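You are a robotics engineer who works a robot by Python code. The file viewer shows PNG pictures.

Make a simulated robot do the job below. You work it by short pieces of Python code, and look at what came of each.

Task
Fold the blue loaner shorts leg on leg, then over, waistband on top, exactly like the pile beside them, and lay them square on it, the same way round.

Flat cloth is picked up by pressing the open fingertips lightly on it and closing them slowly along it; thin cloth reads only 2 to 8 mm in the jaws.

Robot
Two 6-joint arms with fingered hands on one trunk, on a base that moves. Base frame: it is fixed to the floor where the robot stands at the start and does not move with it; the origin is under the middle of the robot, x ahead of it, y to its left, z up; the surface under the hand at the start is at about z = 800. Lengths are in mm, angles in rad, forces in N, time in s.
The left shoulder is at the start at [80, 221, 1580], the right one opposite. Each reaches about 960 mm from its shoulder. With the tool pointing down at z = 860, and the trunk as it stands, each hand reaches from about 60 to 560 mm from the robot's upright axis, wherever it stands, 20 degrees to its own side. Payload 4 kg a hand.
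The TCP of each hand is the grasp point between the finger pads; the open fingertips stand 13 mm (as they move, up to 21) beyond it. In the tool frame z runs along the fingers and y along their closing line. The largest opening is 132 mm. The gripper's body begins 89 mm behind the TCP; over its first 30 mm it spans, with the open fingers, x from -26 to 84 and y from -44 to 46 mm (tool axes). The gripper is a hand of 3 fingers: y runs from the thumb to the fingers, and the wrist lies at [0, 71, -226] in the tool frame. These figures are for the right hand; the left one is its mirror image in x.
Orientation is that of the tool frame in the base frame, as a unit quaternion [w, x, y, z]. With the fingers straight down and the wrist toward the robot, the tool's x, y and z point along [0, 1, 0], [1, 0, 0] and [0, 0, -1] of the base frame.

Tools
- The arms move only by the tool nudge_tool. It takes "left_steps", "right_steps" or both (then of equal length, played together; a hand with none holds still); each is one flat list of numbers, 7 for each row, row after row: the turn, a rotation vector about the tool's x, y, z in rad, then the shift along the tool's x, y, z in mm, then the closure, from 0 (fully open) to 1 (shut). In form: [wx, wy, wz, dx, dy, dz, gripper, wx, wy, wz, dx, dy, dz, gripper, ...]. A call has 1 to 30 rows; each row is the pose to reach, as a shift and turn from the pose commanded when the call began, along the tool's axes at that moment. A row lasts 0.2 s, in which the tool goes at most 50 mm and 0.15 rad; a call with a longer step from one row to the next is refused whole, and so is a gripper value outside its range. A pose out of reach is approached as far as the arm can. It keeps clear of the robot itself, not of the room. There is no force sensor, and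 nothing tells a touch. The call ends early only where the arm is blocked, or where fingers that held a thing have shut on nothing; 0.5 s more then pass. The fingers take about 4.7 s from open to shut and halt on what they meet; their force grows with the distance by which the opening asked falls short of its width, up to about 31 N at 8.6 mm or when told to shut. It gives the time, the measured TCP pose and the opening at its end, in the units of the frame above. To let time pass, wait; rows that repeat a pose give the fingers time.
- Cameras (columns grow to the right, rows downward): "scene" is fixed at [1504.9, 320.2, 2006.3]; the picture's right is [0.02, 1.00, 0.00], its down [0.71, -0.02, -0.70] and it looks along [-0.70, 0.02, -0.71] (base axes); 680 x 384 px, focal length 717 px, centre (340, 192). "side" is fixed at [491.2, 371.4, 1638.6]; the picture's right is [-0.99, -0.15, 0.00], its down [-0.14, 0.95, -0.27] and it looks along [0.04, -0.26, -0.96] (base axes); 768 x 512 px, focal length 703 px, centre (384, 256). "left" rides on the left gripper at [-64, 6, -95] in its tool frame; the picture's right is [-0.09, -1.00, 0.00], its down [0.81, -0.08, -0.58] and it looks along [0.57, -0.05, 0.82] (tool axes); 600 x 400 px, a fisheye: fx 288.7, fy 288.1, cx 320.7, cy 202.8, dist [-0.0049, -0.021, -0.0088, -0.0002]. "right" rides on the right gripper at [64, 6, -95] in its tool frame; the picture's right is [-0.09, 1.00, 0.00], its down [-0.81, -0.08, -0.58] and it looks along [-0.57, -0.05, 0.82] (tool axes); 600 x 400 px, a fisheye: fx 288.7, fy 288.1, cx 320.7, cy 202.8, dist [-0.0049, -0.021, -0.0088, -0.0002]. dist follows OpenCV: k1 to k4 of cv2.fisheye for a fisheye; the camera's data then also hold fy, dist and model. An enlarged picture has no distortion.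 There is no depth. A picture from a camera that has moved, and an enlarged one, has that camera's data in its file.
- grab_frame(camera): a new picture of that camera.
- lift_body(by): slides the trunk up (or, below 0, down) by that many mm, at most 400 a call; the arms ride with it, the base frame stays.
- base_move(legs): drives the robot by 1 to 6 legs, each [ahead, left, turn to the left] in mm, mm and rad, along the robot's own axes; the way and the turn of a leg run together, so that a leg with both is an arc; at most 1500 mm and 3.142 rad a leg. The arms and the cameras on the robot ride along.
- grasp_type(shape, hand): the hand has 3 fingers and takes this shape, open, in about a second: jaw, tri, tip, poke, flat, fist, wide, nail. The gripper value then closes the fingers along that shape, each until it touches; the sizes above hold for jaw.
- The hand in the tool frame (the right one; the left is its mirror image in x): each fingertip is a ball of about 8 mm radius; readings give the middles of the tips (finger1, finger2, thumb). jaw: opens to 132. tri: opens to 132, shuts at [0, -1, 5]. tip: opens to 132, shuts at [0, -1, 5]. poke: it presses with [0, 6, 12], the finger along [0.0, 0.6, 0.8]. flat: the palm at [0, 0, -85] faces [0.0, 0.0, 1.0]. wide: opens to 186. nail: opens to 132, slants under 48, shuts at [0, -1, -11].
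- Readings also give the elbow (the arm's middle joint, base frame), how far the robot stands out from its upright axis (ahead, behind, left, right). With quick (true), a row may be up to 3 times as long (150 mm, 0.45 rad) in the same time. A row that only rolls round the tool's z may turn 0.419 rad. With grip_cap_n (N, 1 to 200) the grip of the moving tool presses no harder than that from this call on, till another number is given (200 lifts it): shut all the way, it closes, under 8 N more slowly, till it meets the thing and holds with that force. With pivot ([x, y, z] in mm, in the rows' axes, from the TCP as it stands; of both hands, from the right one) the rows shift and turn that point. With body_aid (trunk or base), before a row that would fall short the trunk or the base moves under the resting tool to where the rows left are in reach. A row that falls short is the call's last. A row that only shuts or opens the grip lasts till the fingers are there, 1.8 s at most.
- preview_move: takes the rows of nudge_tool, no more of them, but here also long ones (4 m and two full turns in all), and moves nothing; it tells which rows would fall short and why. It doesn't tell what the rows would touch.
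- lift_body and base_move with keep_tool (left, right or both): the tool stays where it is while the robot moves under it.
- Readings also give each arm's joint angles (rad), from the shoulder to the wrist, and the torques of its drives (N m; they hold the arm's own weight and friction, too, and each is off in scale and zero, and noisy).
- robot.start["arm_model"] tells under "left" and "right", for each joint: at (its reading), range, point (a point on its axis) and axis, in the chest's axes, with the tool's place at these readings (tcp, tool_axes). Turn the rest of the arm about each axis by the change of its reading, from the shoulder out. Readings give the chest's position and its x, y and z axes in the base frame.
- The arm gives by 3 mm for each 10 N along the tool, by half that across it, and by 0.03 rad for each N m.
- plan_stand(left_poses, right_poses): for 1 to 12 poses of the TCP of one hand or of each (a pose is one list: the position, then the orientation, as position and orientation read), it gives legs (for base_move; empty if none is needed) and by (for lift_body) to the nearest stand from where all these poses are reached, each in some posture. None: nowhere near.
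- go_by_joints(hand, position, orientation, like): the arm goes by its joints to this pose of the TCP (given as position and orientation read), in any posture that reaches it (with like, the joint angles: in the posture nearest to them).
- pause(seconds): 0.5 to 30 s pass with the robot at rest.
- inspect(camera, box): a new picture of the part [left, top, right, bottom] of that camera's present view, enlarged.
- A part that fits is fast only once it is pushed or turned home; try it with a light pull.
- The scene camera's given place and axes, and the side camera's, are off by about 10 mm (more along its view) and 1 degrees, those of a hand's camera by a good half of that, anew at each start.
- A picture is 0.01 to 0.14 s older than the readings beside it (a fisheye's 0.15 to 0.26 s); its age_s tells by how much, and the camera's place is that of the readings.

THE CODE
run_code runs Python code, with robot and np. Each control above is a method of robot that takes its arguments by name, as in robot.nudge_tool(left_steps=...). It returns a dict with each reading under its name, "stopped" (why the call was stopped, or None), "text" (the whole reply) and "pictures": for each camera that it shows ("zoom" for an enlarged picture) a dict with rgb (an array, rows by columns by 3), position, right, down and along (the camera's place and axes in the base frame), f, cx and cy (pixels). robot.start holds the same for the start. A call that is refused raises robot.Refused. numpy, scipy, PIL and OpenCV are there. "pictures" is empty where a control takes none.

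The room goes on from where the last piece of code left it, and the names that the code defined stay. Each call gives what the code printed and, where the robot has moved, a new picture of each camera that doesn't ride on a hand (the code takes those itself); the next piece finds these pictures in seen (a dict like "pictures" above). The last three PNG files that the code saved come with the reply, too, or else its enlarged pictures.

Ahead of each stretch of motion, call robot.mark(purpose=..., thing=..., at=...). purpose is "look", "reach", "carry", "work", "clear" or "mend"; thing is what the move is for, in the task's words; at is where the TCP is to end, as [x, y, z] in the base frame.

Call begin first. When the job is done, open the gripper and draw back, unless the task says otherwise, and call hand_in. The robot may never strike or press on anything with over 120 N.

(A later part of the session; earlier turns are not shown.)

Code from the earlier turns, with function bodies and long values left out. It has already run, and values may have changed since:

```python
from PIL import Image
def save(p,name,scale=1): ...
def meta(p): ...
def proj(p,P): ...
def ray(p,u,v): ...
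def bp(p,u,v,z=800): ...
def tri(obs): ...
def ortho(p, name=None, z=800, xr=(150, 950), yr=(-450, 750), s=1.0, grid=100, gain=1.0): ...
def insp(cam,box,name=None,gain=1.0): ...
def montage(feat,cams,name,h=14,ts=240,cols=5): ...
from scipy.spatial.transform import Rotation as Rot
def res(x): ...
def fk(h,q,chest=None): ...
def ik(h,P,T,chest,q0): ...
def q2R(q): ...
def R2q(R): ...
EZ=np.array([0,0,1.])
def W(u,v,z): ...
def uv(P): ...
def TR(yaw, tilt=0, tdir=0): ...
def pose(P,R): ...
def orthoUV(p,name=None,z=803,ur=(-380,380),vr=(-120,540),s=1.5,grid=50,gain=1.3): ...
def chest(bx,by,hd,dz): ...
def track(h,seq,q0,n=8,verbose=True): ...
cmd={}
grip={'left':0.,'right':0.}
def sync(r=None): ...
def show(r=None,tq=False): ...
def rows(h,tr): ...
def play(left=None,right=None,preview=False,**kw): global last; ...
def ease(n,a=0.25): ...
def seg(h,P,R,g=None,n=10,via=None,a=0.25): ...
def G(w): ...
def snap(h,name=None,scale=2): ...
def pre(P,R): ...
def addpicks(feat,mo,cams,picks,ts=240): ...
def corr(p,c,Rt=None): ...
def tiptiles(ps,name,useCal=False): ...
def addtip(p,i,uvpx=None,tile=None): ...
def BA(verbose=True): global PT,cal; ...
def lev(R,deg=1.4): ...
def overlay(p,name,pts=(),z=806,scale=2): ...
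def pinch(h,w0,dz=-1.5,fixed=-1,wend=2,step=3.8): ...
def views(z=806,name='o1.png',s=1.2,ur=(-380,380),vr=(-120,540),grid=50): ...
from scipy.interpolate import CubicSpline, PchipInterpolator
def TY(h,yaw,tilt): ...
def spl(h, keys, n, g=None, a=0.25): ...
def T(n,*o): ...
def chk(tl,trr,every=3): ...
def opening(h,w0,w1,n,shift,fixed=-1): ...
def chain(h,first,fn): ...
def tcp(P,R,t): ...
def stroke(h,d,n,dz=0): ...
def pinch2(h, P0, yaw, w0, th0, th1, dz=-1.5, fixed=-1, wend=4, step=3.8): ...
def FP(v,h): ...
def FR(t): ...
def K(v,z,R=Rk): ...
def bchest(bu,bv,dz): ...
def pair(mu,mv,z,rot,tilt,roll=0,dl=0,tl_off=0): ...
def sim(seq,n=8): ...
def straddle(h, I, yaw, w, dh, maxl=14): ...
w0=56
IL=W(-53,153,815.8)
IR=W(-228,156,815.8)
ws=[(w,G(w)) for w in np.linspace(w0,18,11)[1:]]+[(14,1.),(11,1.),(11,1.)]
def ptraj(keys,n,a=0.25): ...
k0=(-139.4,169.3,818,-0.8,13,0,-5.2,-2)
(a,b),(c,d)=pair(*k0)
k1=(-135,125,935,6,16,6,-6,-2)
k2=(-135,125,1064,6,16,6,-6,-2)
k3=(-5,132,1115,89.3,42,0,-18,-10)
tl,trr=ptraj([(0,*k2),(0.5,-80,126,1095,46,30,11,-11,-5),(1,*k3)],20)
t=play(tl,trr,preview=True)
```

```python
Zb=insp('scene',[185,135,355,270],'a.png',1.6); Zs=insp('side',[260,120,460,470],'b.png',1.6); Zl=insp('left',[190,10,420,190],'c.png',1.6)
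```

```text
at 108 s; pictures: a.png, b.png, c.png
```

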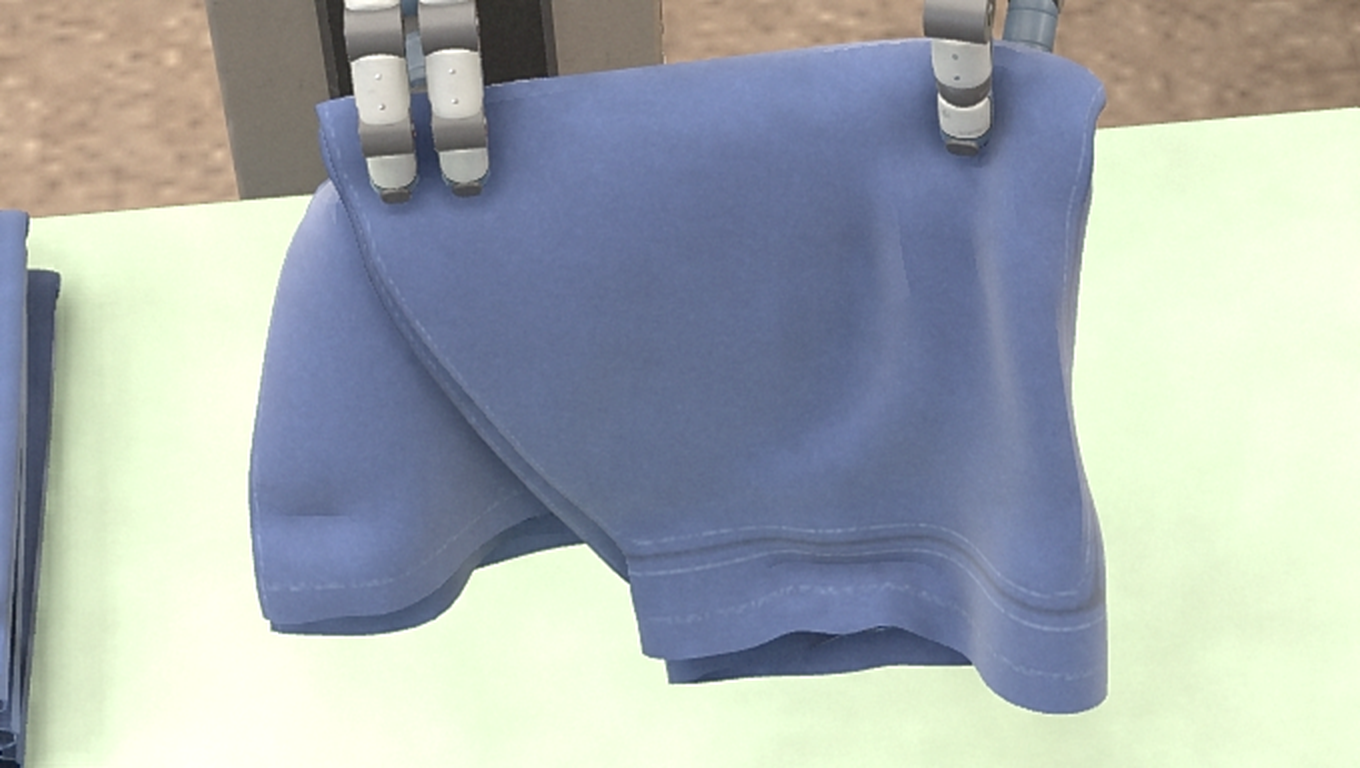

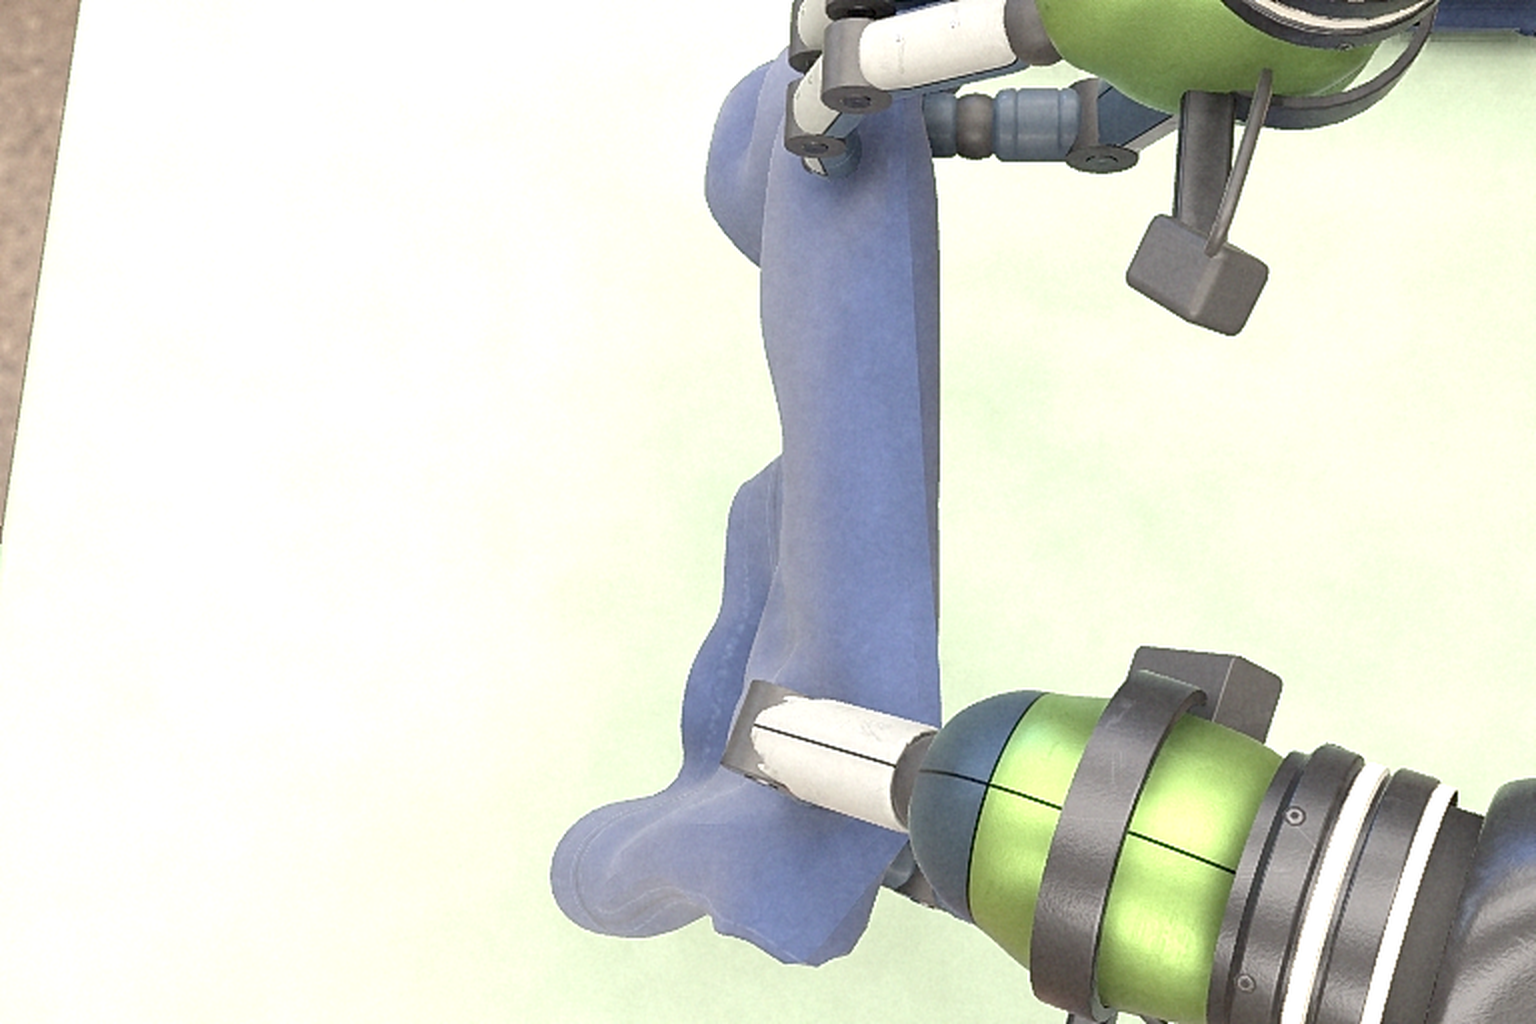

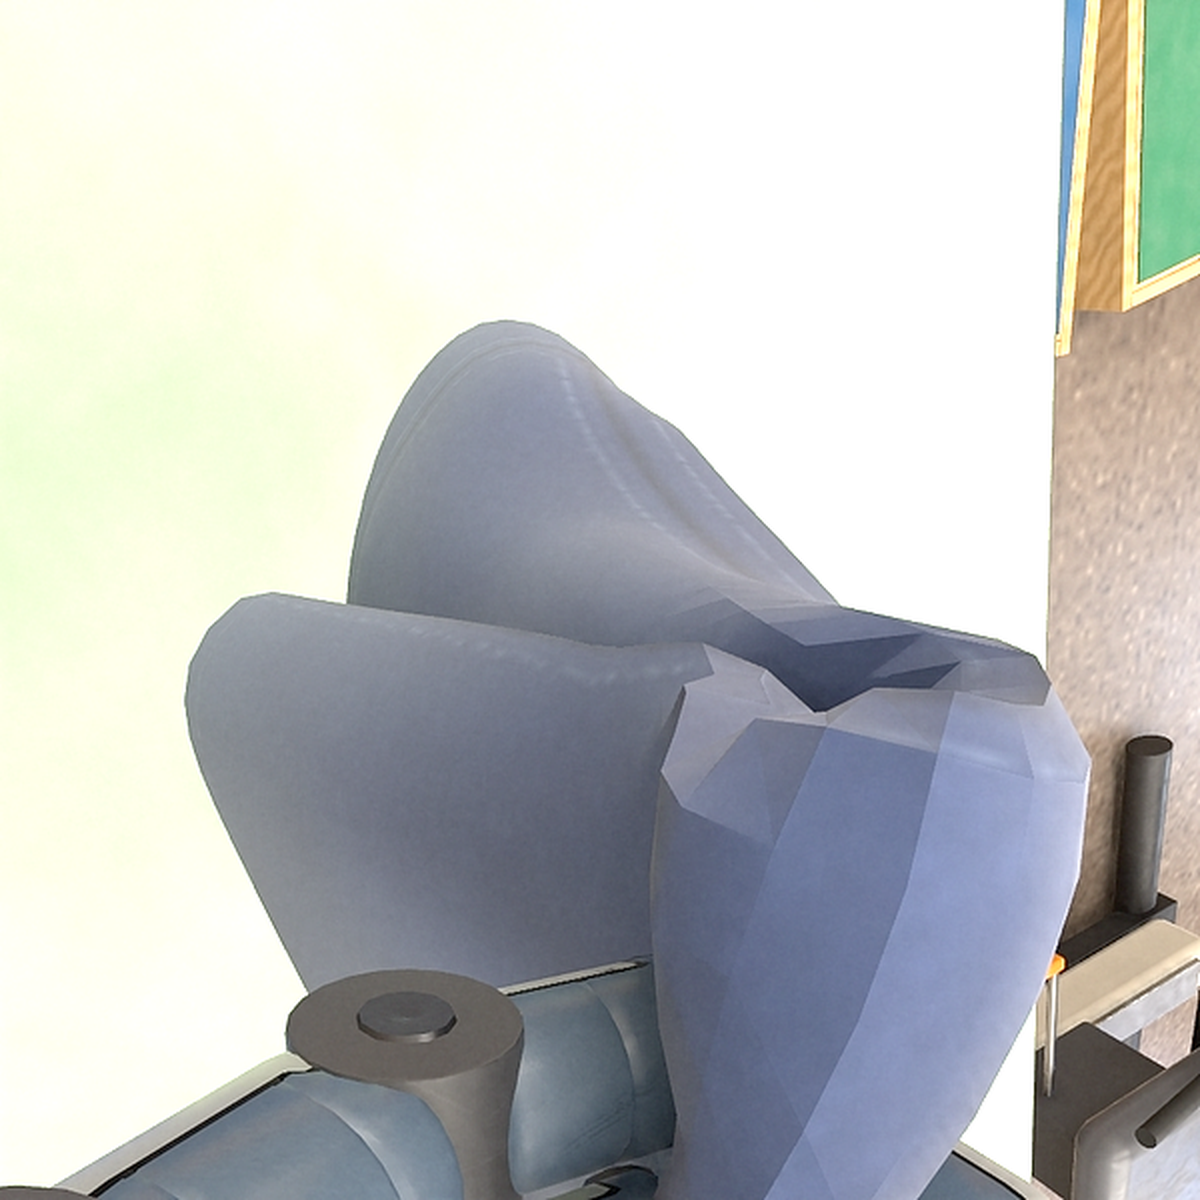

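```python
last=robot.base_move(legs=[[-25,-408,0]]); sync(); show(); snap('left','L.png'); snap('right','R.png'); Za=insp('scene',[0,90,230,300],'a.png',1.3)
```

```text
t 110.4 stopped None base [-136.9, -365.1, 0.128] chest z 1554.0
  l uv [ -27.  -180.2 1115.7] err [0. 0. 0.] rot [0. 0. 0.] w 13.9 q [ 0.1   0.17  1.75  0.6  -0.78  2.55]
    tips [[-12.8, 8.8, 3.6], [11.6, 10.4, 3.0], [0.5, -8.9, 0.8]] tip z [1107.9, 1107.6, 1119.8] 
  r uv [ -29.2 -357.1 1116.4] err [0. 0. 0.] rot [0. 0. 0.] w 15.2 q [-0.46  0.55  1.37 -0.02 -1.88  0.47]
    tips [[11.4, 11.5, 3.7], [-11.6, 12.0, 3.9], [0.5, -8.7, -1.6]] tip z [1121.3, 1121.5, 1111.8]
at 111 s; pictures: scene, side, L.png, R.png, a.png
```

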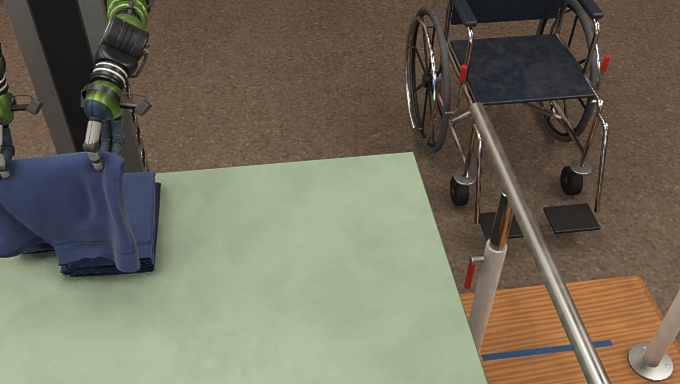

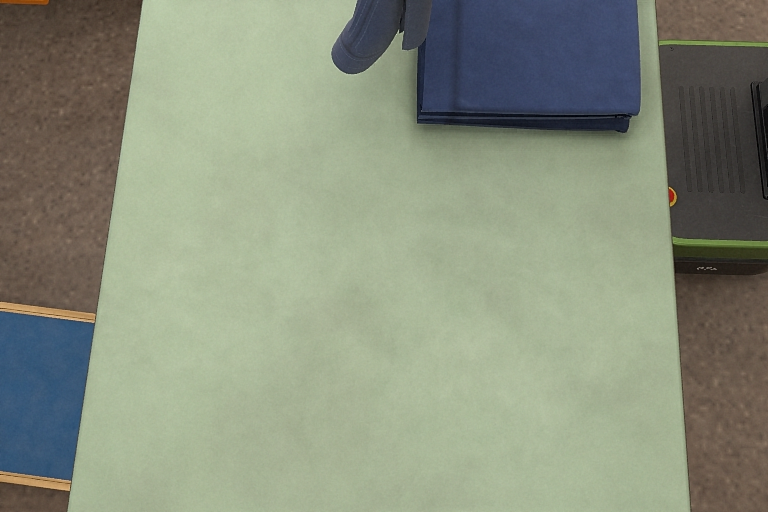

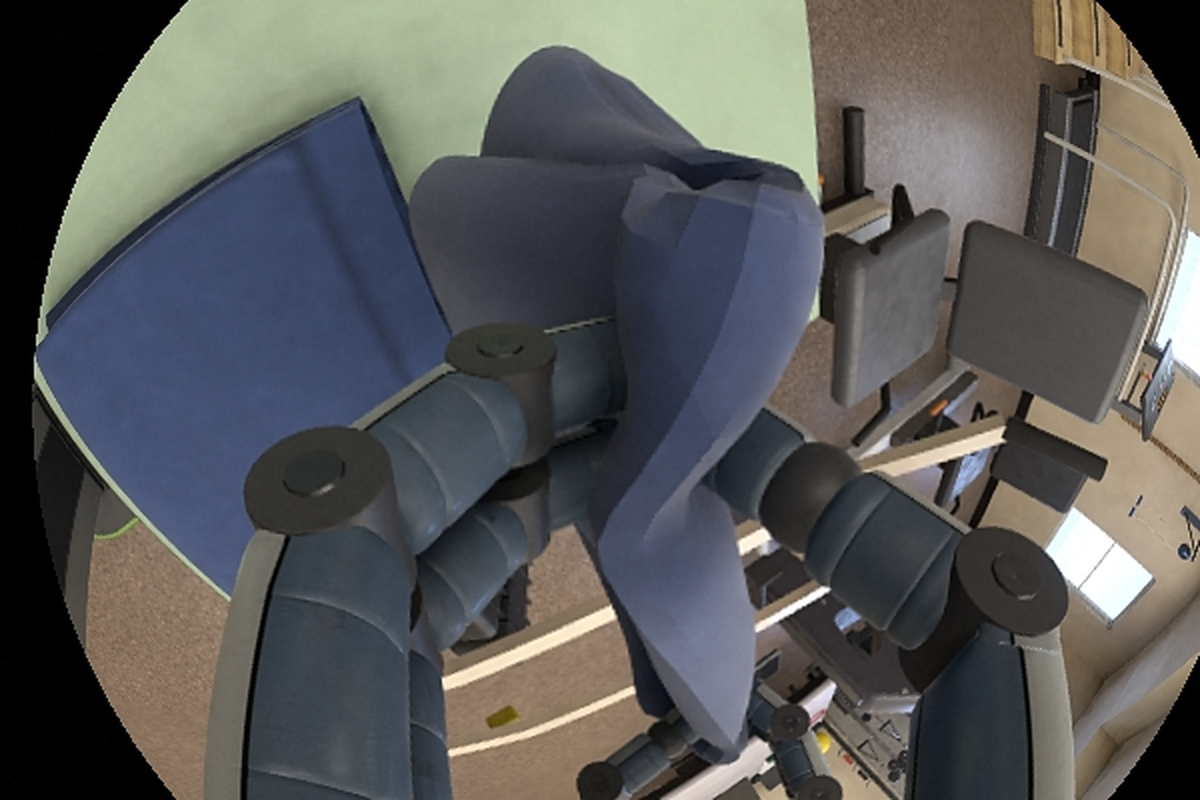

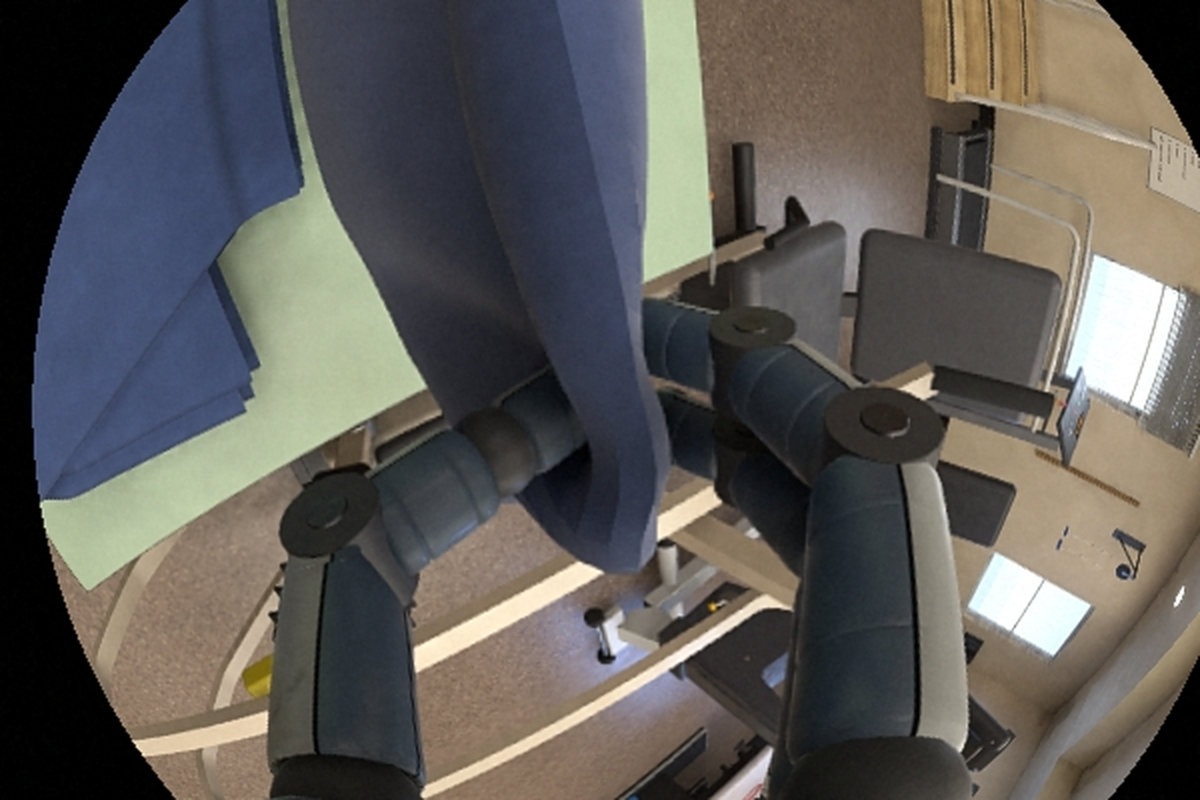

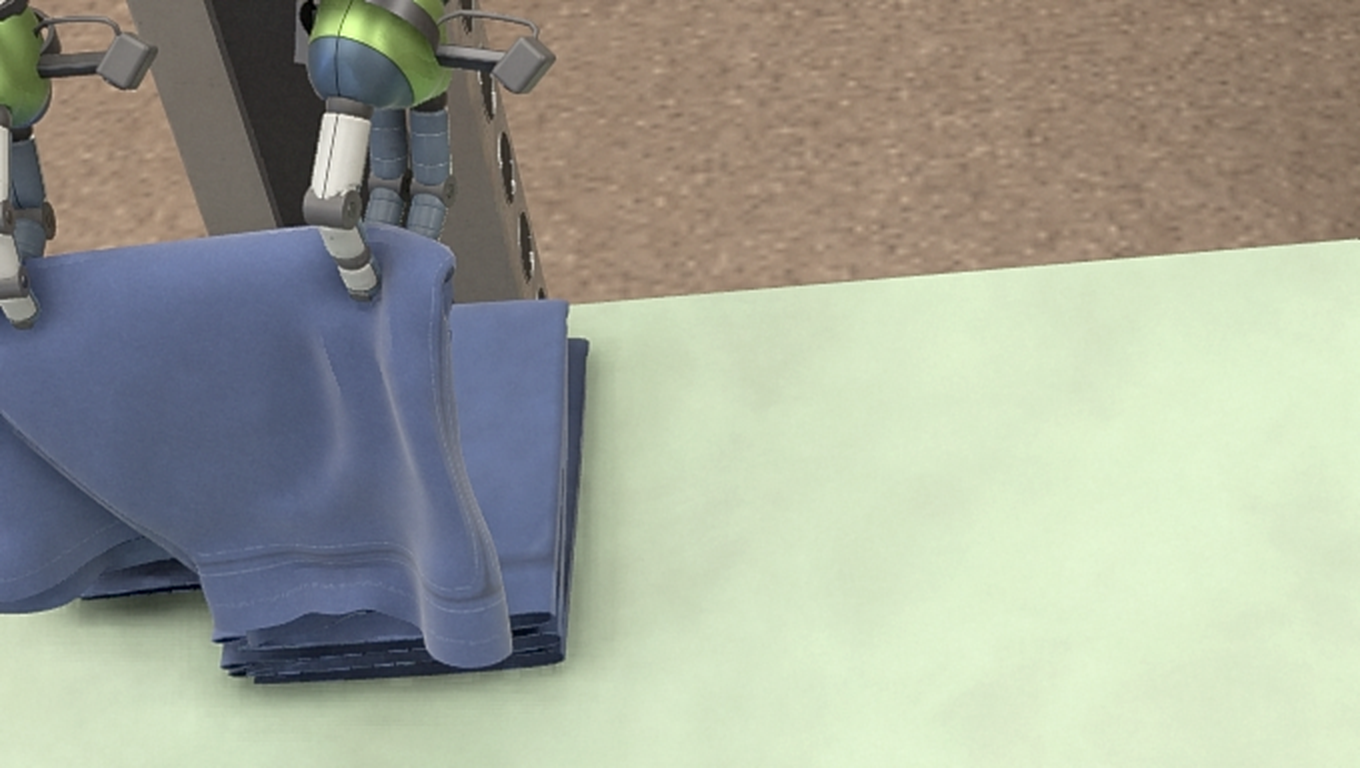

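```python
k4=(-28,-268.7,1116,89.3,42,0,-18,-10)
k5=(-180,-276,938,89.3,50,0,-18,-3)
tl,trr=ptraj([(0,*k4),(0.17,-30,-273,1078,89.3,43,0,-18,-9),(0.35,-52,-276,1046,89.3,44,0,-18,-8),(0.65,-112,-276,998,89.3,47,0,-18,-6),(1,*k5)],17)
chk(tl,trr); t=play(tl,trr,preview=True); print(t[:300])
if t.startswith('every'):
    play(tl,trr); show(); snap('left','L.png'); snap('right','R.png'); Za=insp('scene',[0,110,230,300],'a.png',1.3)
```

```text
left err 0.0 min [ 0.1  -0.25  1.51  0.6  -0.77  1.06] max [ 0.19  0.18  1.72  1.98 -0.47  2.54] step 0.17 elbow [-689.2 -178.1 1180.8] zmin 1177 wrist [-380.8 -118.7 1040. ]
right err 0.0 min [-0.64  0.08  1.3  -0.11 -1.86  0.47] max [-0.46  0.55  1.47 -0.01 -1.41  0.67] step 0.05 elbow [-580.5 -569.1 1183.7] zmin 1184 wrist [-308.4 -363.4 1137.2]
every row is in reach
left fingertips at the last pose, as now bent (base frame): [[368.0, -90.0, 930.0], [362.0, -113.0, 929.0], [375.0, -103.0, 945.0]]
right fingertips at the last pose, as now bent (base frame): [[397.0, -266.0, 944.0], [400.0, -290.0, 944.0], [382.0, -280.0, 932.0]]
t 116.1 stopped None base [-136.8, -365.6, 0.128] chest z 1554.0
  l uv [-179.4 -190.1  937.9] err [-0.1 -3.1 -0.1] rot [ 0.    -0.     0.004] w 13.9 q [ 0.18 -0.26  1.52  1.99 -0.56  1.05]
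    tips [[-12.8, 8.8, 3.6], [11.6, 10.4, 3.0], [0.5, -8.9, 0.8]] tip z [929.0, 928.2, 943.9] 
  r uv [-181.6 -367.6  937.9] err [-0.2 -2.6 -0.1] rot [ 0.001  0.004 -0.001] w 15.2 q [-0.65  0.07  1.48 -0.1  -1.42  0.67]
    tips [[12.2, 11.1, 2.6], [-11.6, 12.0, 3.9], [0.5, -8.7, -1.6]] tip z [944.7, 944.5, 932.3]
at 116 s; pictures: scene, side, L.png, R.png, a.png
```

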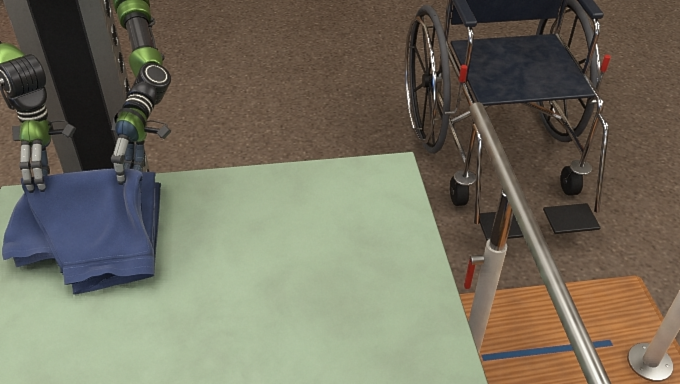

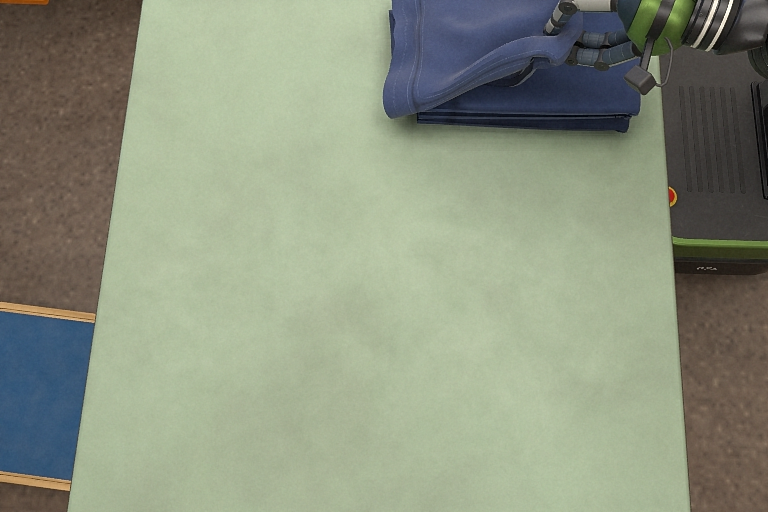

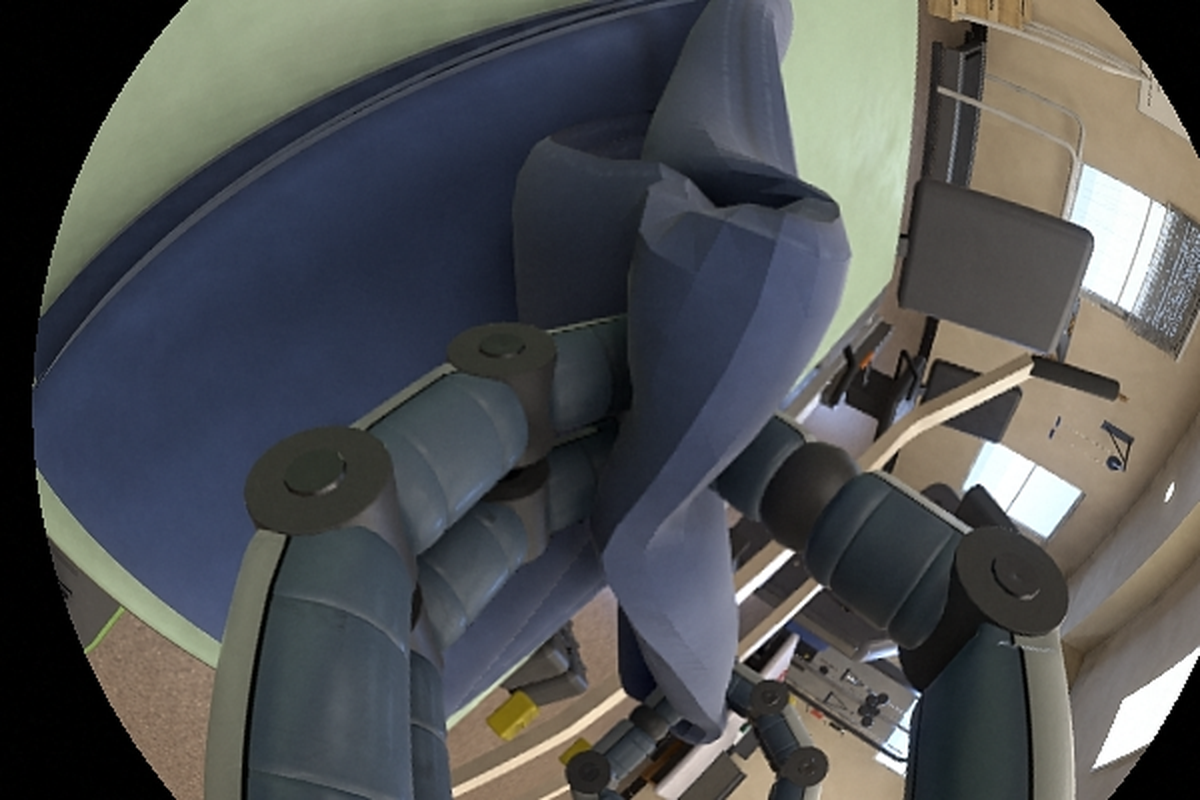

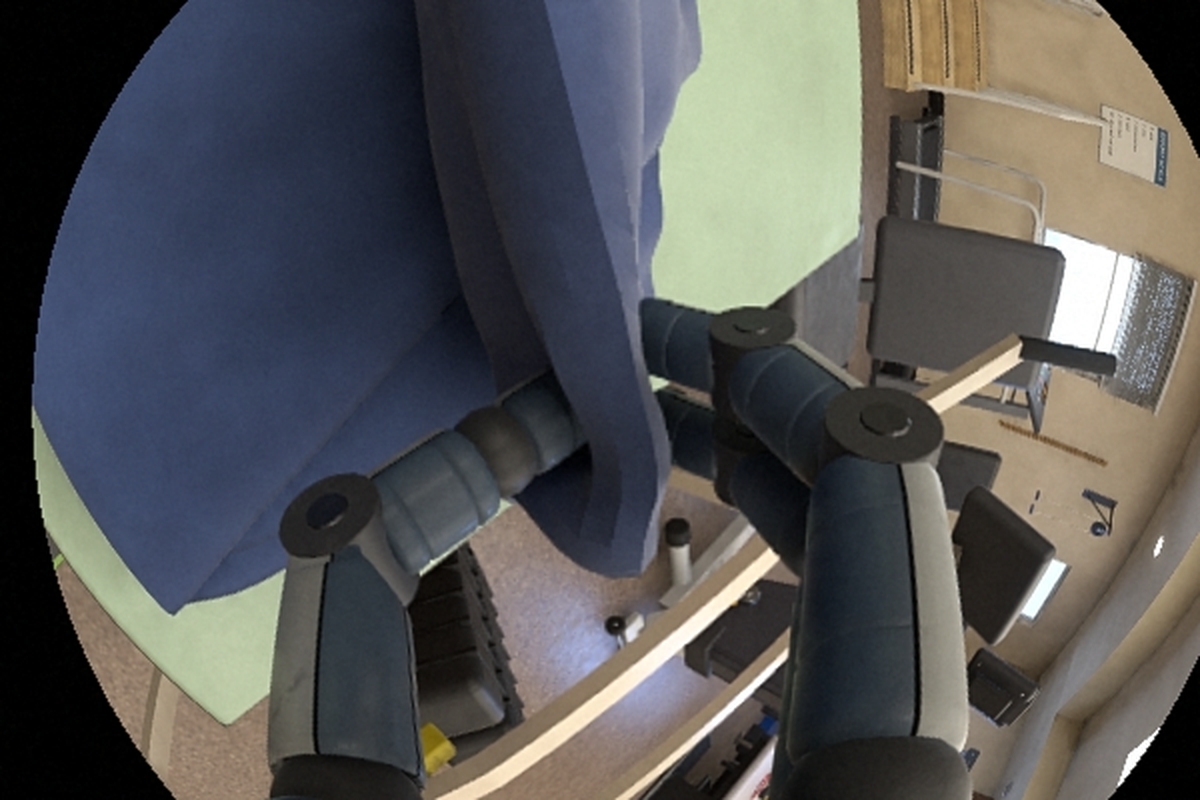

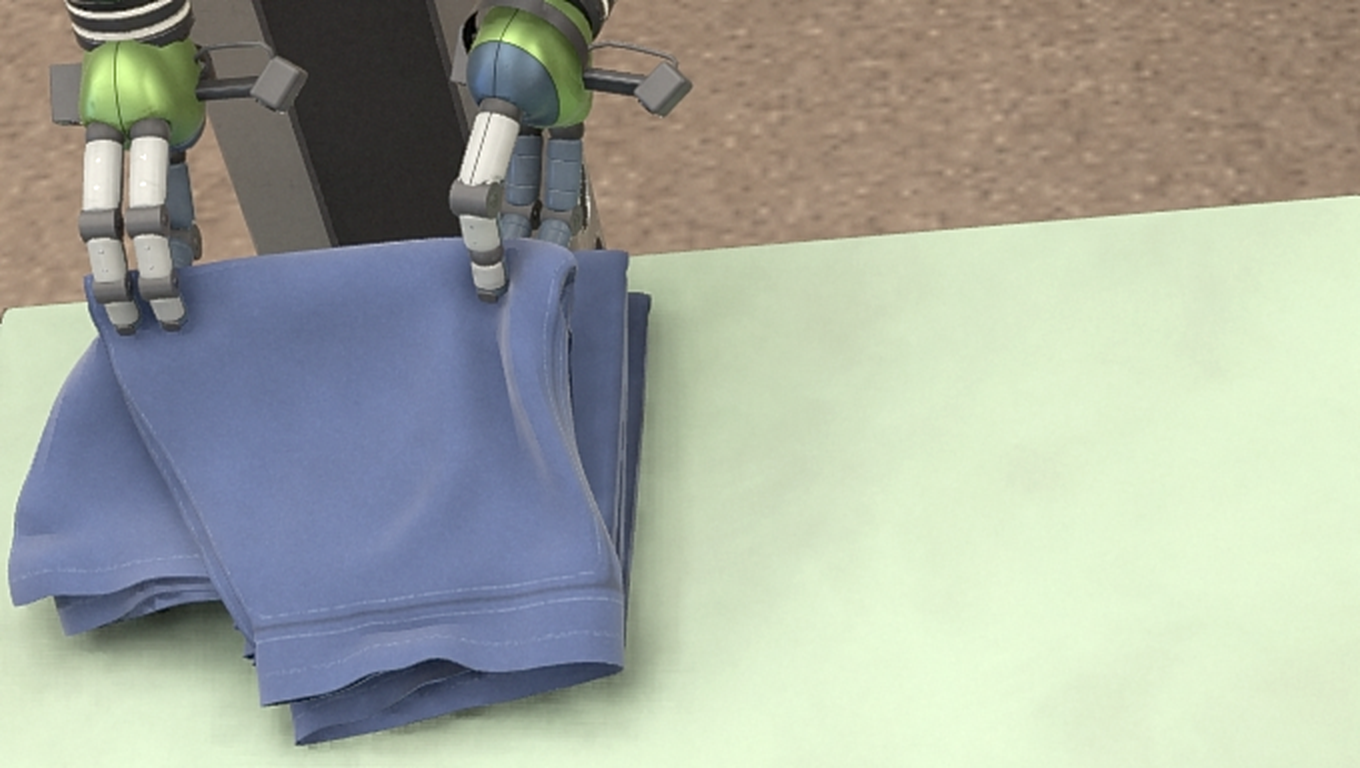

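```python
print(k5)
show(False) if False else None
ps=robot.grab_frame(camera='scene')['pictures']['scene']
insp('scene',[0,130,240,310],'a_scene.png',1.3)
```

```text
(-180, -276, 938, 89.3, 50, 0, -18, -3)
at 116 s; pictures: a_scene.png
```

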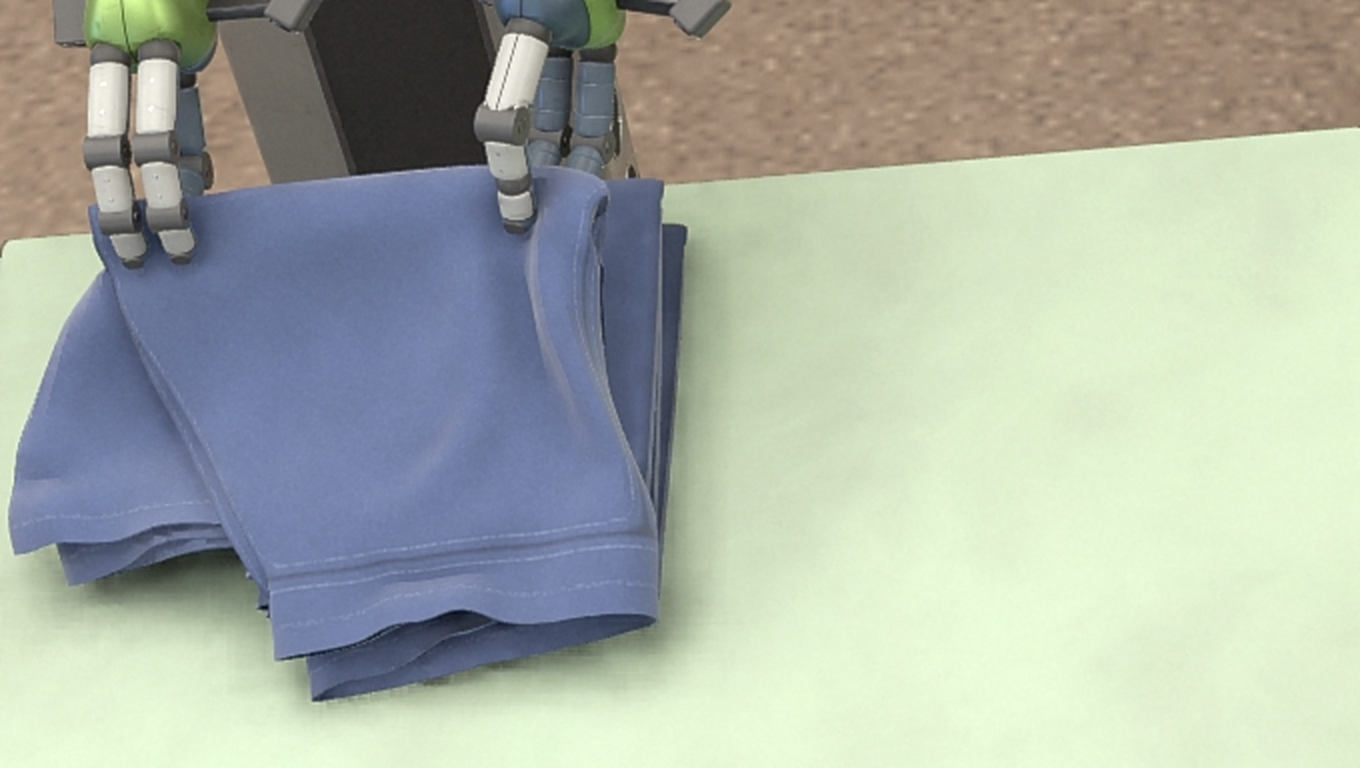

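```python
k6=(-240,-275,893,89.3,55,0,-18,-1)
tl,trr=ptraj([(0,*k5),(1,*k6)],10)
chk(tl,trr); print(play(tl,trr,preview=True))
robot.mark(purpose='carry',thing='folded blue shorts onto the pile',at=list(map(float,trr[-1][0])))
r=play(tl,trr); show(False)
insp('scene',[0,130,240,310],'a_scene.png',1.3)
a=snap('left'); b=snap('right')
Image.fromarray(np.hstack([a['rgb'],b['rgb']])).resize((1800,600),Image.LANCZOS).save('hands.png')
insp('side',[400,0,670,180],'a_side.png',1.3)
```

```text
left err 0.0 min [ 0.2  -0.3   1.3   1.99 -0.87  0.7 ] max [ 0.3  -0.24  1.49  2.27 -0.59  1.06] step 0.06 elbow [-707.  -192.7 1184.6] zmin 1181 wrist [-451.1 -114.2  968.3]
right err 0.0 min [-0.78 -0.04  1.43 -0.2  -1.4   0.68] max [-0.65  0.08  1.46 -0.11 -1.22  0.85] step 0.03 elbow [-618.4 -595.8 1178.2] zmin 1178 wrist [-385.3 -362.2 1080.3]
every row is in reach
left fingertips at the last pose, as now bent (base frame): [[309.0, -96.0, 885.0], [304.0, -119.0, 884.0], [315.0, -109.0, 901.0]]
right fingertips at the last pose, as now bent (base frame): [[336.0, -272.0, 900.0], [340.0, -296.0, 900.0], [323.0, -286.0, 887.0]]
t 118.6 stopped None base [-136.8, -365.6, 0.128] chest z 1554.0
  l uv [-238.9 -188.6  893.5] err [ 0.3 -2.6  0.5] rot [0.009 0.005 0.001] w 13.9 q [ 0.28 -0.31  1.32  2.28 -0.85  0.69]
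    tips [[-12.8, 8.8, 3.6], [11.6, 10.4, 3.0], [0.5, -8.9, 0.8]] tip z [884.4, 883.3, 900.2] 
  r uv [-241.  -366.5  893.1] err [ 0.4 -2.5  0.1] rot [ 0.004 -0.003 -0.004] w 15.2 q [-0.78 -0.05  1.45 -0.2  -1.21  0.86]
    tips [[12.0, 11.0, 4.3], [-11.6, 12.0, 3.9], [0.5, -8.7, -1.6]] tip z [899.7, 900.7, 886.9]
at 119 s; pictures: scene, side, a_scene.png, hands.png, a_side.png
```

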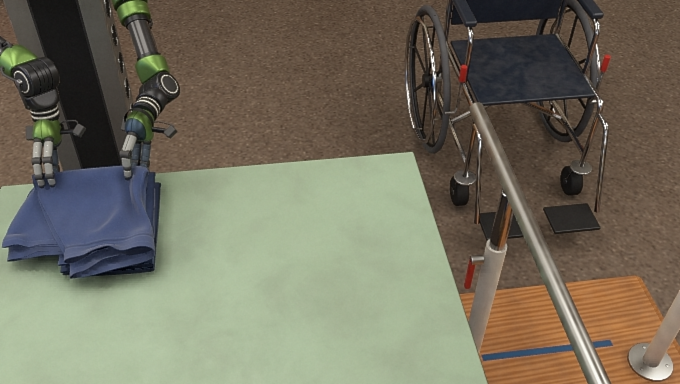

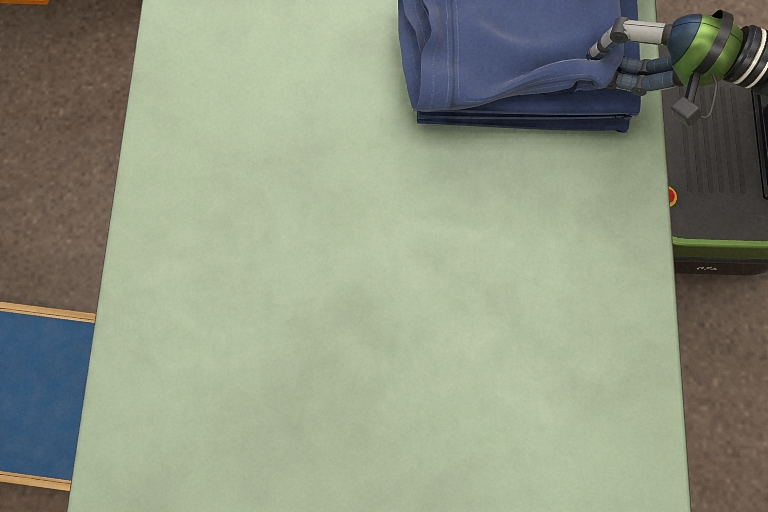

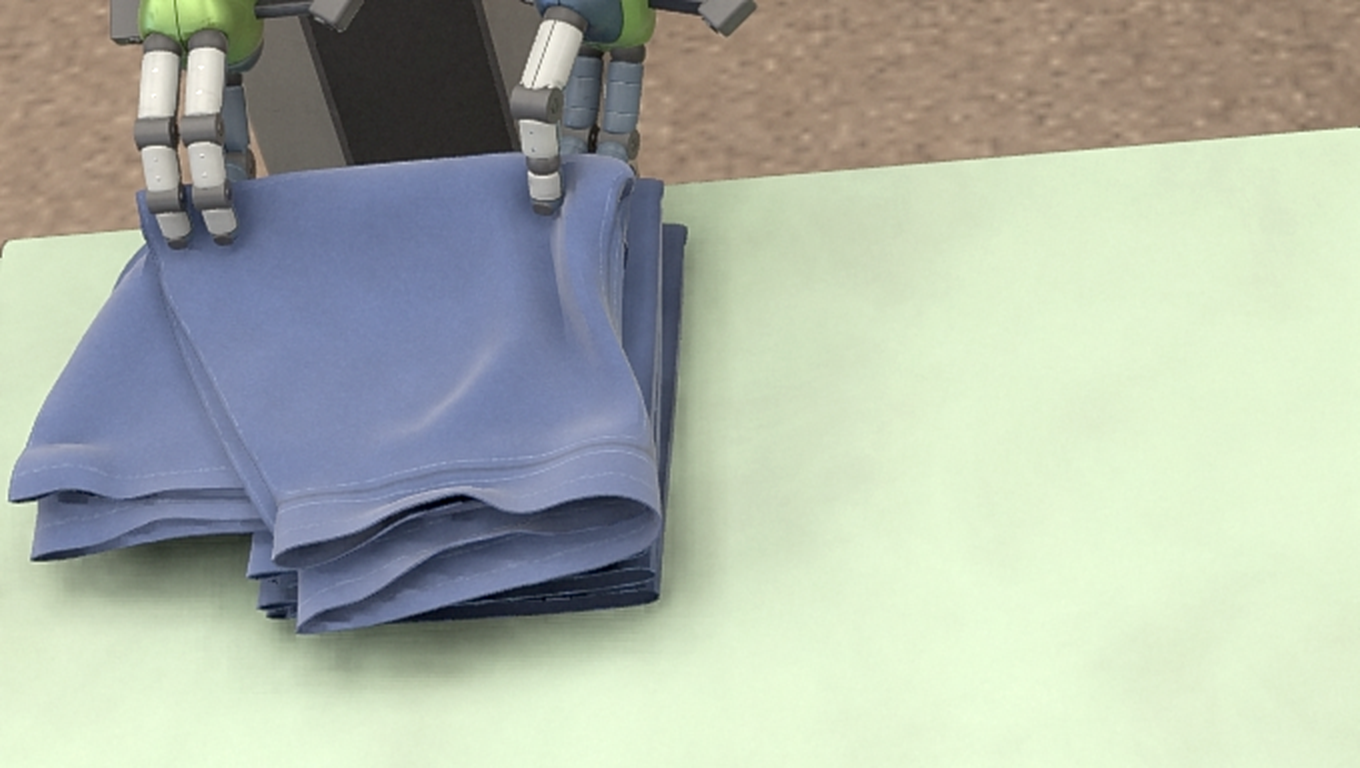

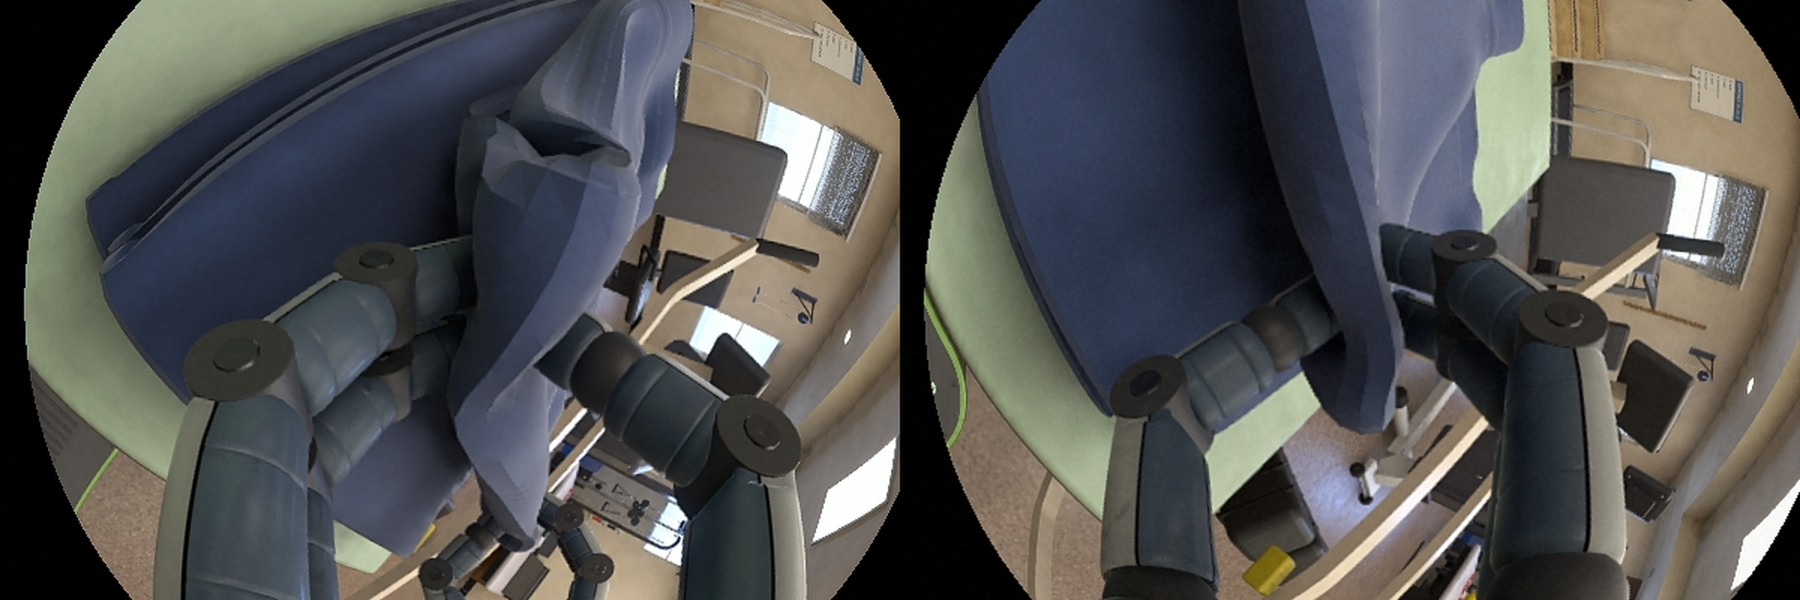

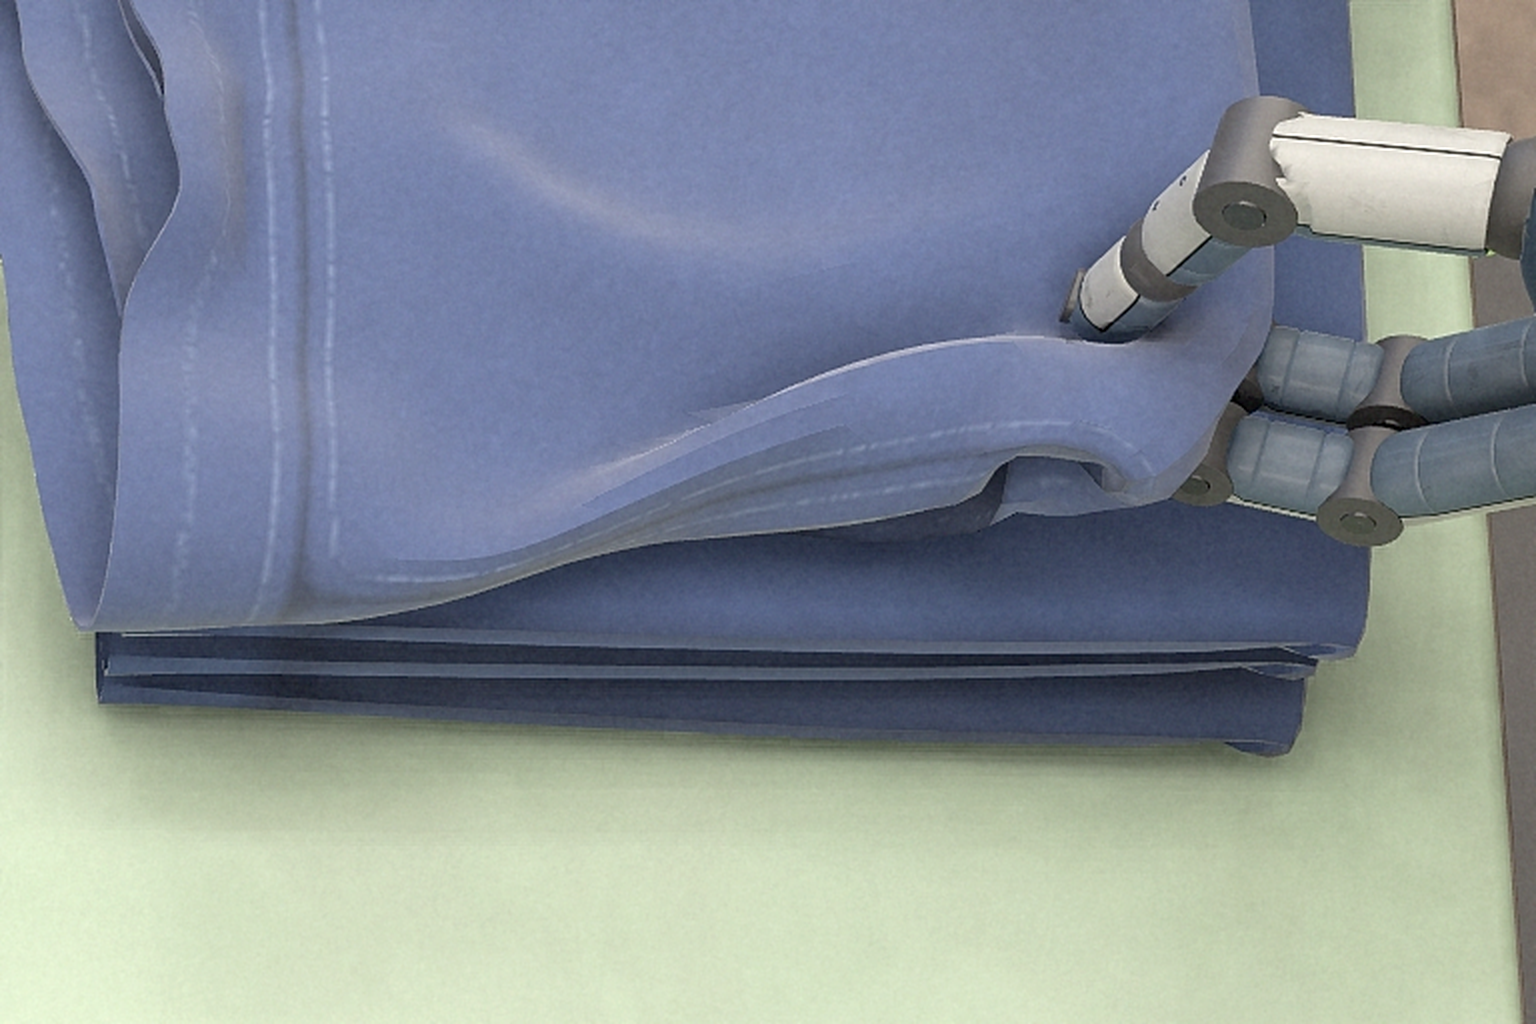

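```python
zs=corr(insp('scene',[0,130,240,310]),'scene'); zd=corr(insp('side',[400,0,670,180]),'side')
la=corr(a,'left'); ra=corr(b,'right')
T('wb centre loop apex',(zs,661/2,515/2),(zd,90/2,631/2))
T('wb top bump start',(zs,520/2,512/2),(zd,122/2,318/2))
T('pile fold left corner top',(zs,662/2,182/2),(zd,1355/2,655/2))
T('pile bottom far-left',(zs,659/2,600/2),(zd,100/2,703/2))
T('fold nose left',(zs,632/2,172/2),(zd,1165/2,497/2))
for nm,(x,y),zz in [('wb top outer',(273,558),(860,870,880)),('wb lower outer',(298,633),(830,845,855)),('pile wb outer top',(247,576),(846,)),('pile wb outer low',(258,608),(822,)),('hem top',(8,499),(850,860)),('hem low',(31,560),(825,840)),('fold outer',(138,192),(900,910))]:
    print(nm,[uv(bp(zs,x/2,y/2,z)) for z in zz])
A=orthoUV(zs,z=860,ur=(-360,40),vr=(-520,-80),s=2); B=orthoUV(zd,z=860,ur=(-360,40),vr=(-520,-80),s=2)
Image.fromarray(np.hstack([A,B])).save('o1.png')
```

```text
wb centre loop apex [ -27.5 -126.2  870.8] [np.float64(1.5), np.float64(1.5)]
wb top bump start [ -31.8 -193.8  879. ] [np.float64(0.2), np.float64(0.3)]
pile fold left corner top [-302.9 -143.3  842.3] [np.float64(0.4), np.float64(0.4)]
pile bottom far-left [ -31.7 -140.3  804. ] [np.float64(0.6), np.float64(0.6)]
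fold nose left [-243.2 -145.8  904.4] [np.float64(0.7), np.float64(0.8)]
wb top outer [array([ -34.7, -315.3,  860. ]), array([ -25.7, -311.7,  870. ]), array([ -16.8, -308. ,  880. ])]
wb lower outer [array([ -11.1, -307.9,  830. ]), array([   1.7, -302.7,  845. ]), array([  10.3, -299.2,  855. ])]
pile wb outer top [array([ -37.1, -331.4,  846. ])]
pile wb outer low [array([ -36.6, -332.2,  822. ])]
hem top [array([-100. , -454.5,  850. ]), array([ -90.5, -449.7,  860. ])]
hem low [array([ -80.3, -447.4,  825. ]), array([ -66.6, -440.4,  840. ])]
fold outer [array([-266.1, -404.1,  900. ]), array([-254.7, -399.6,  910. ])]
at 119 s; pictures: o1.png
```

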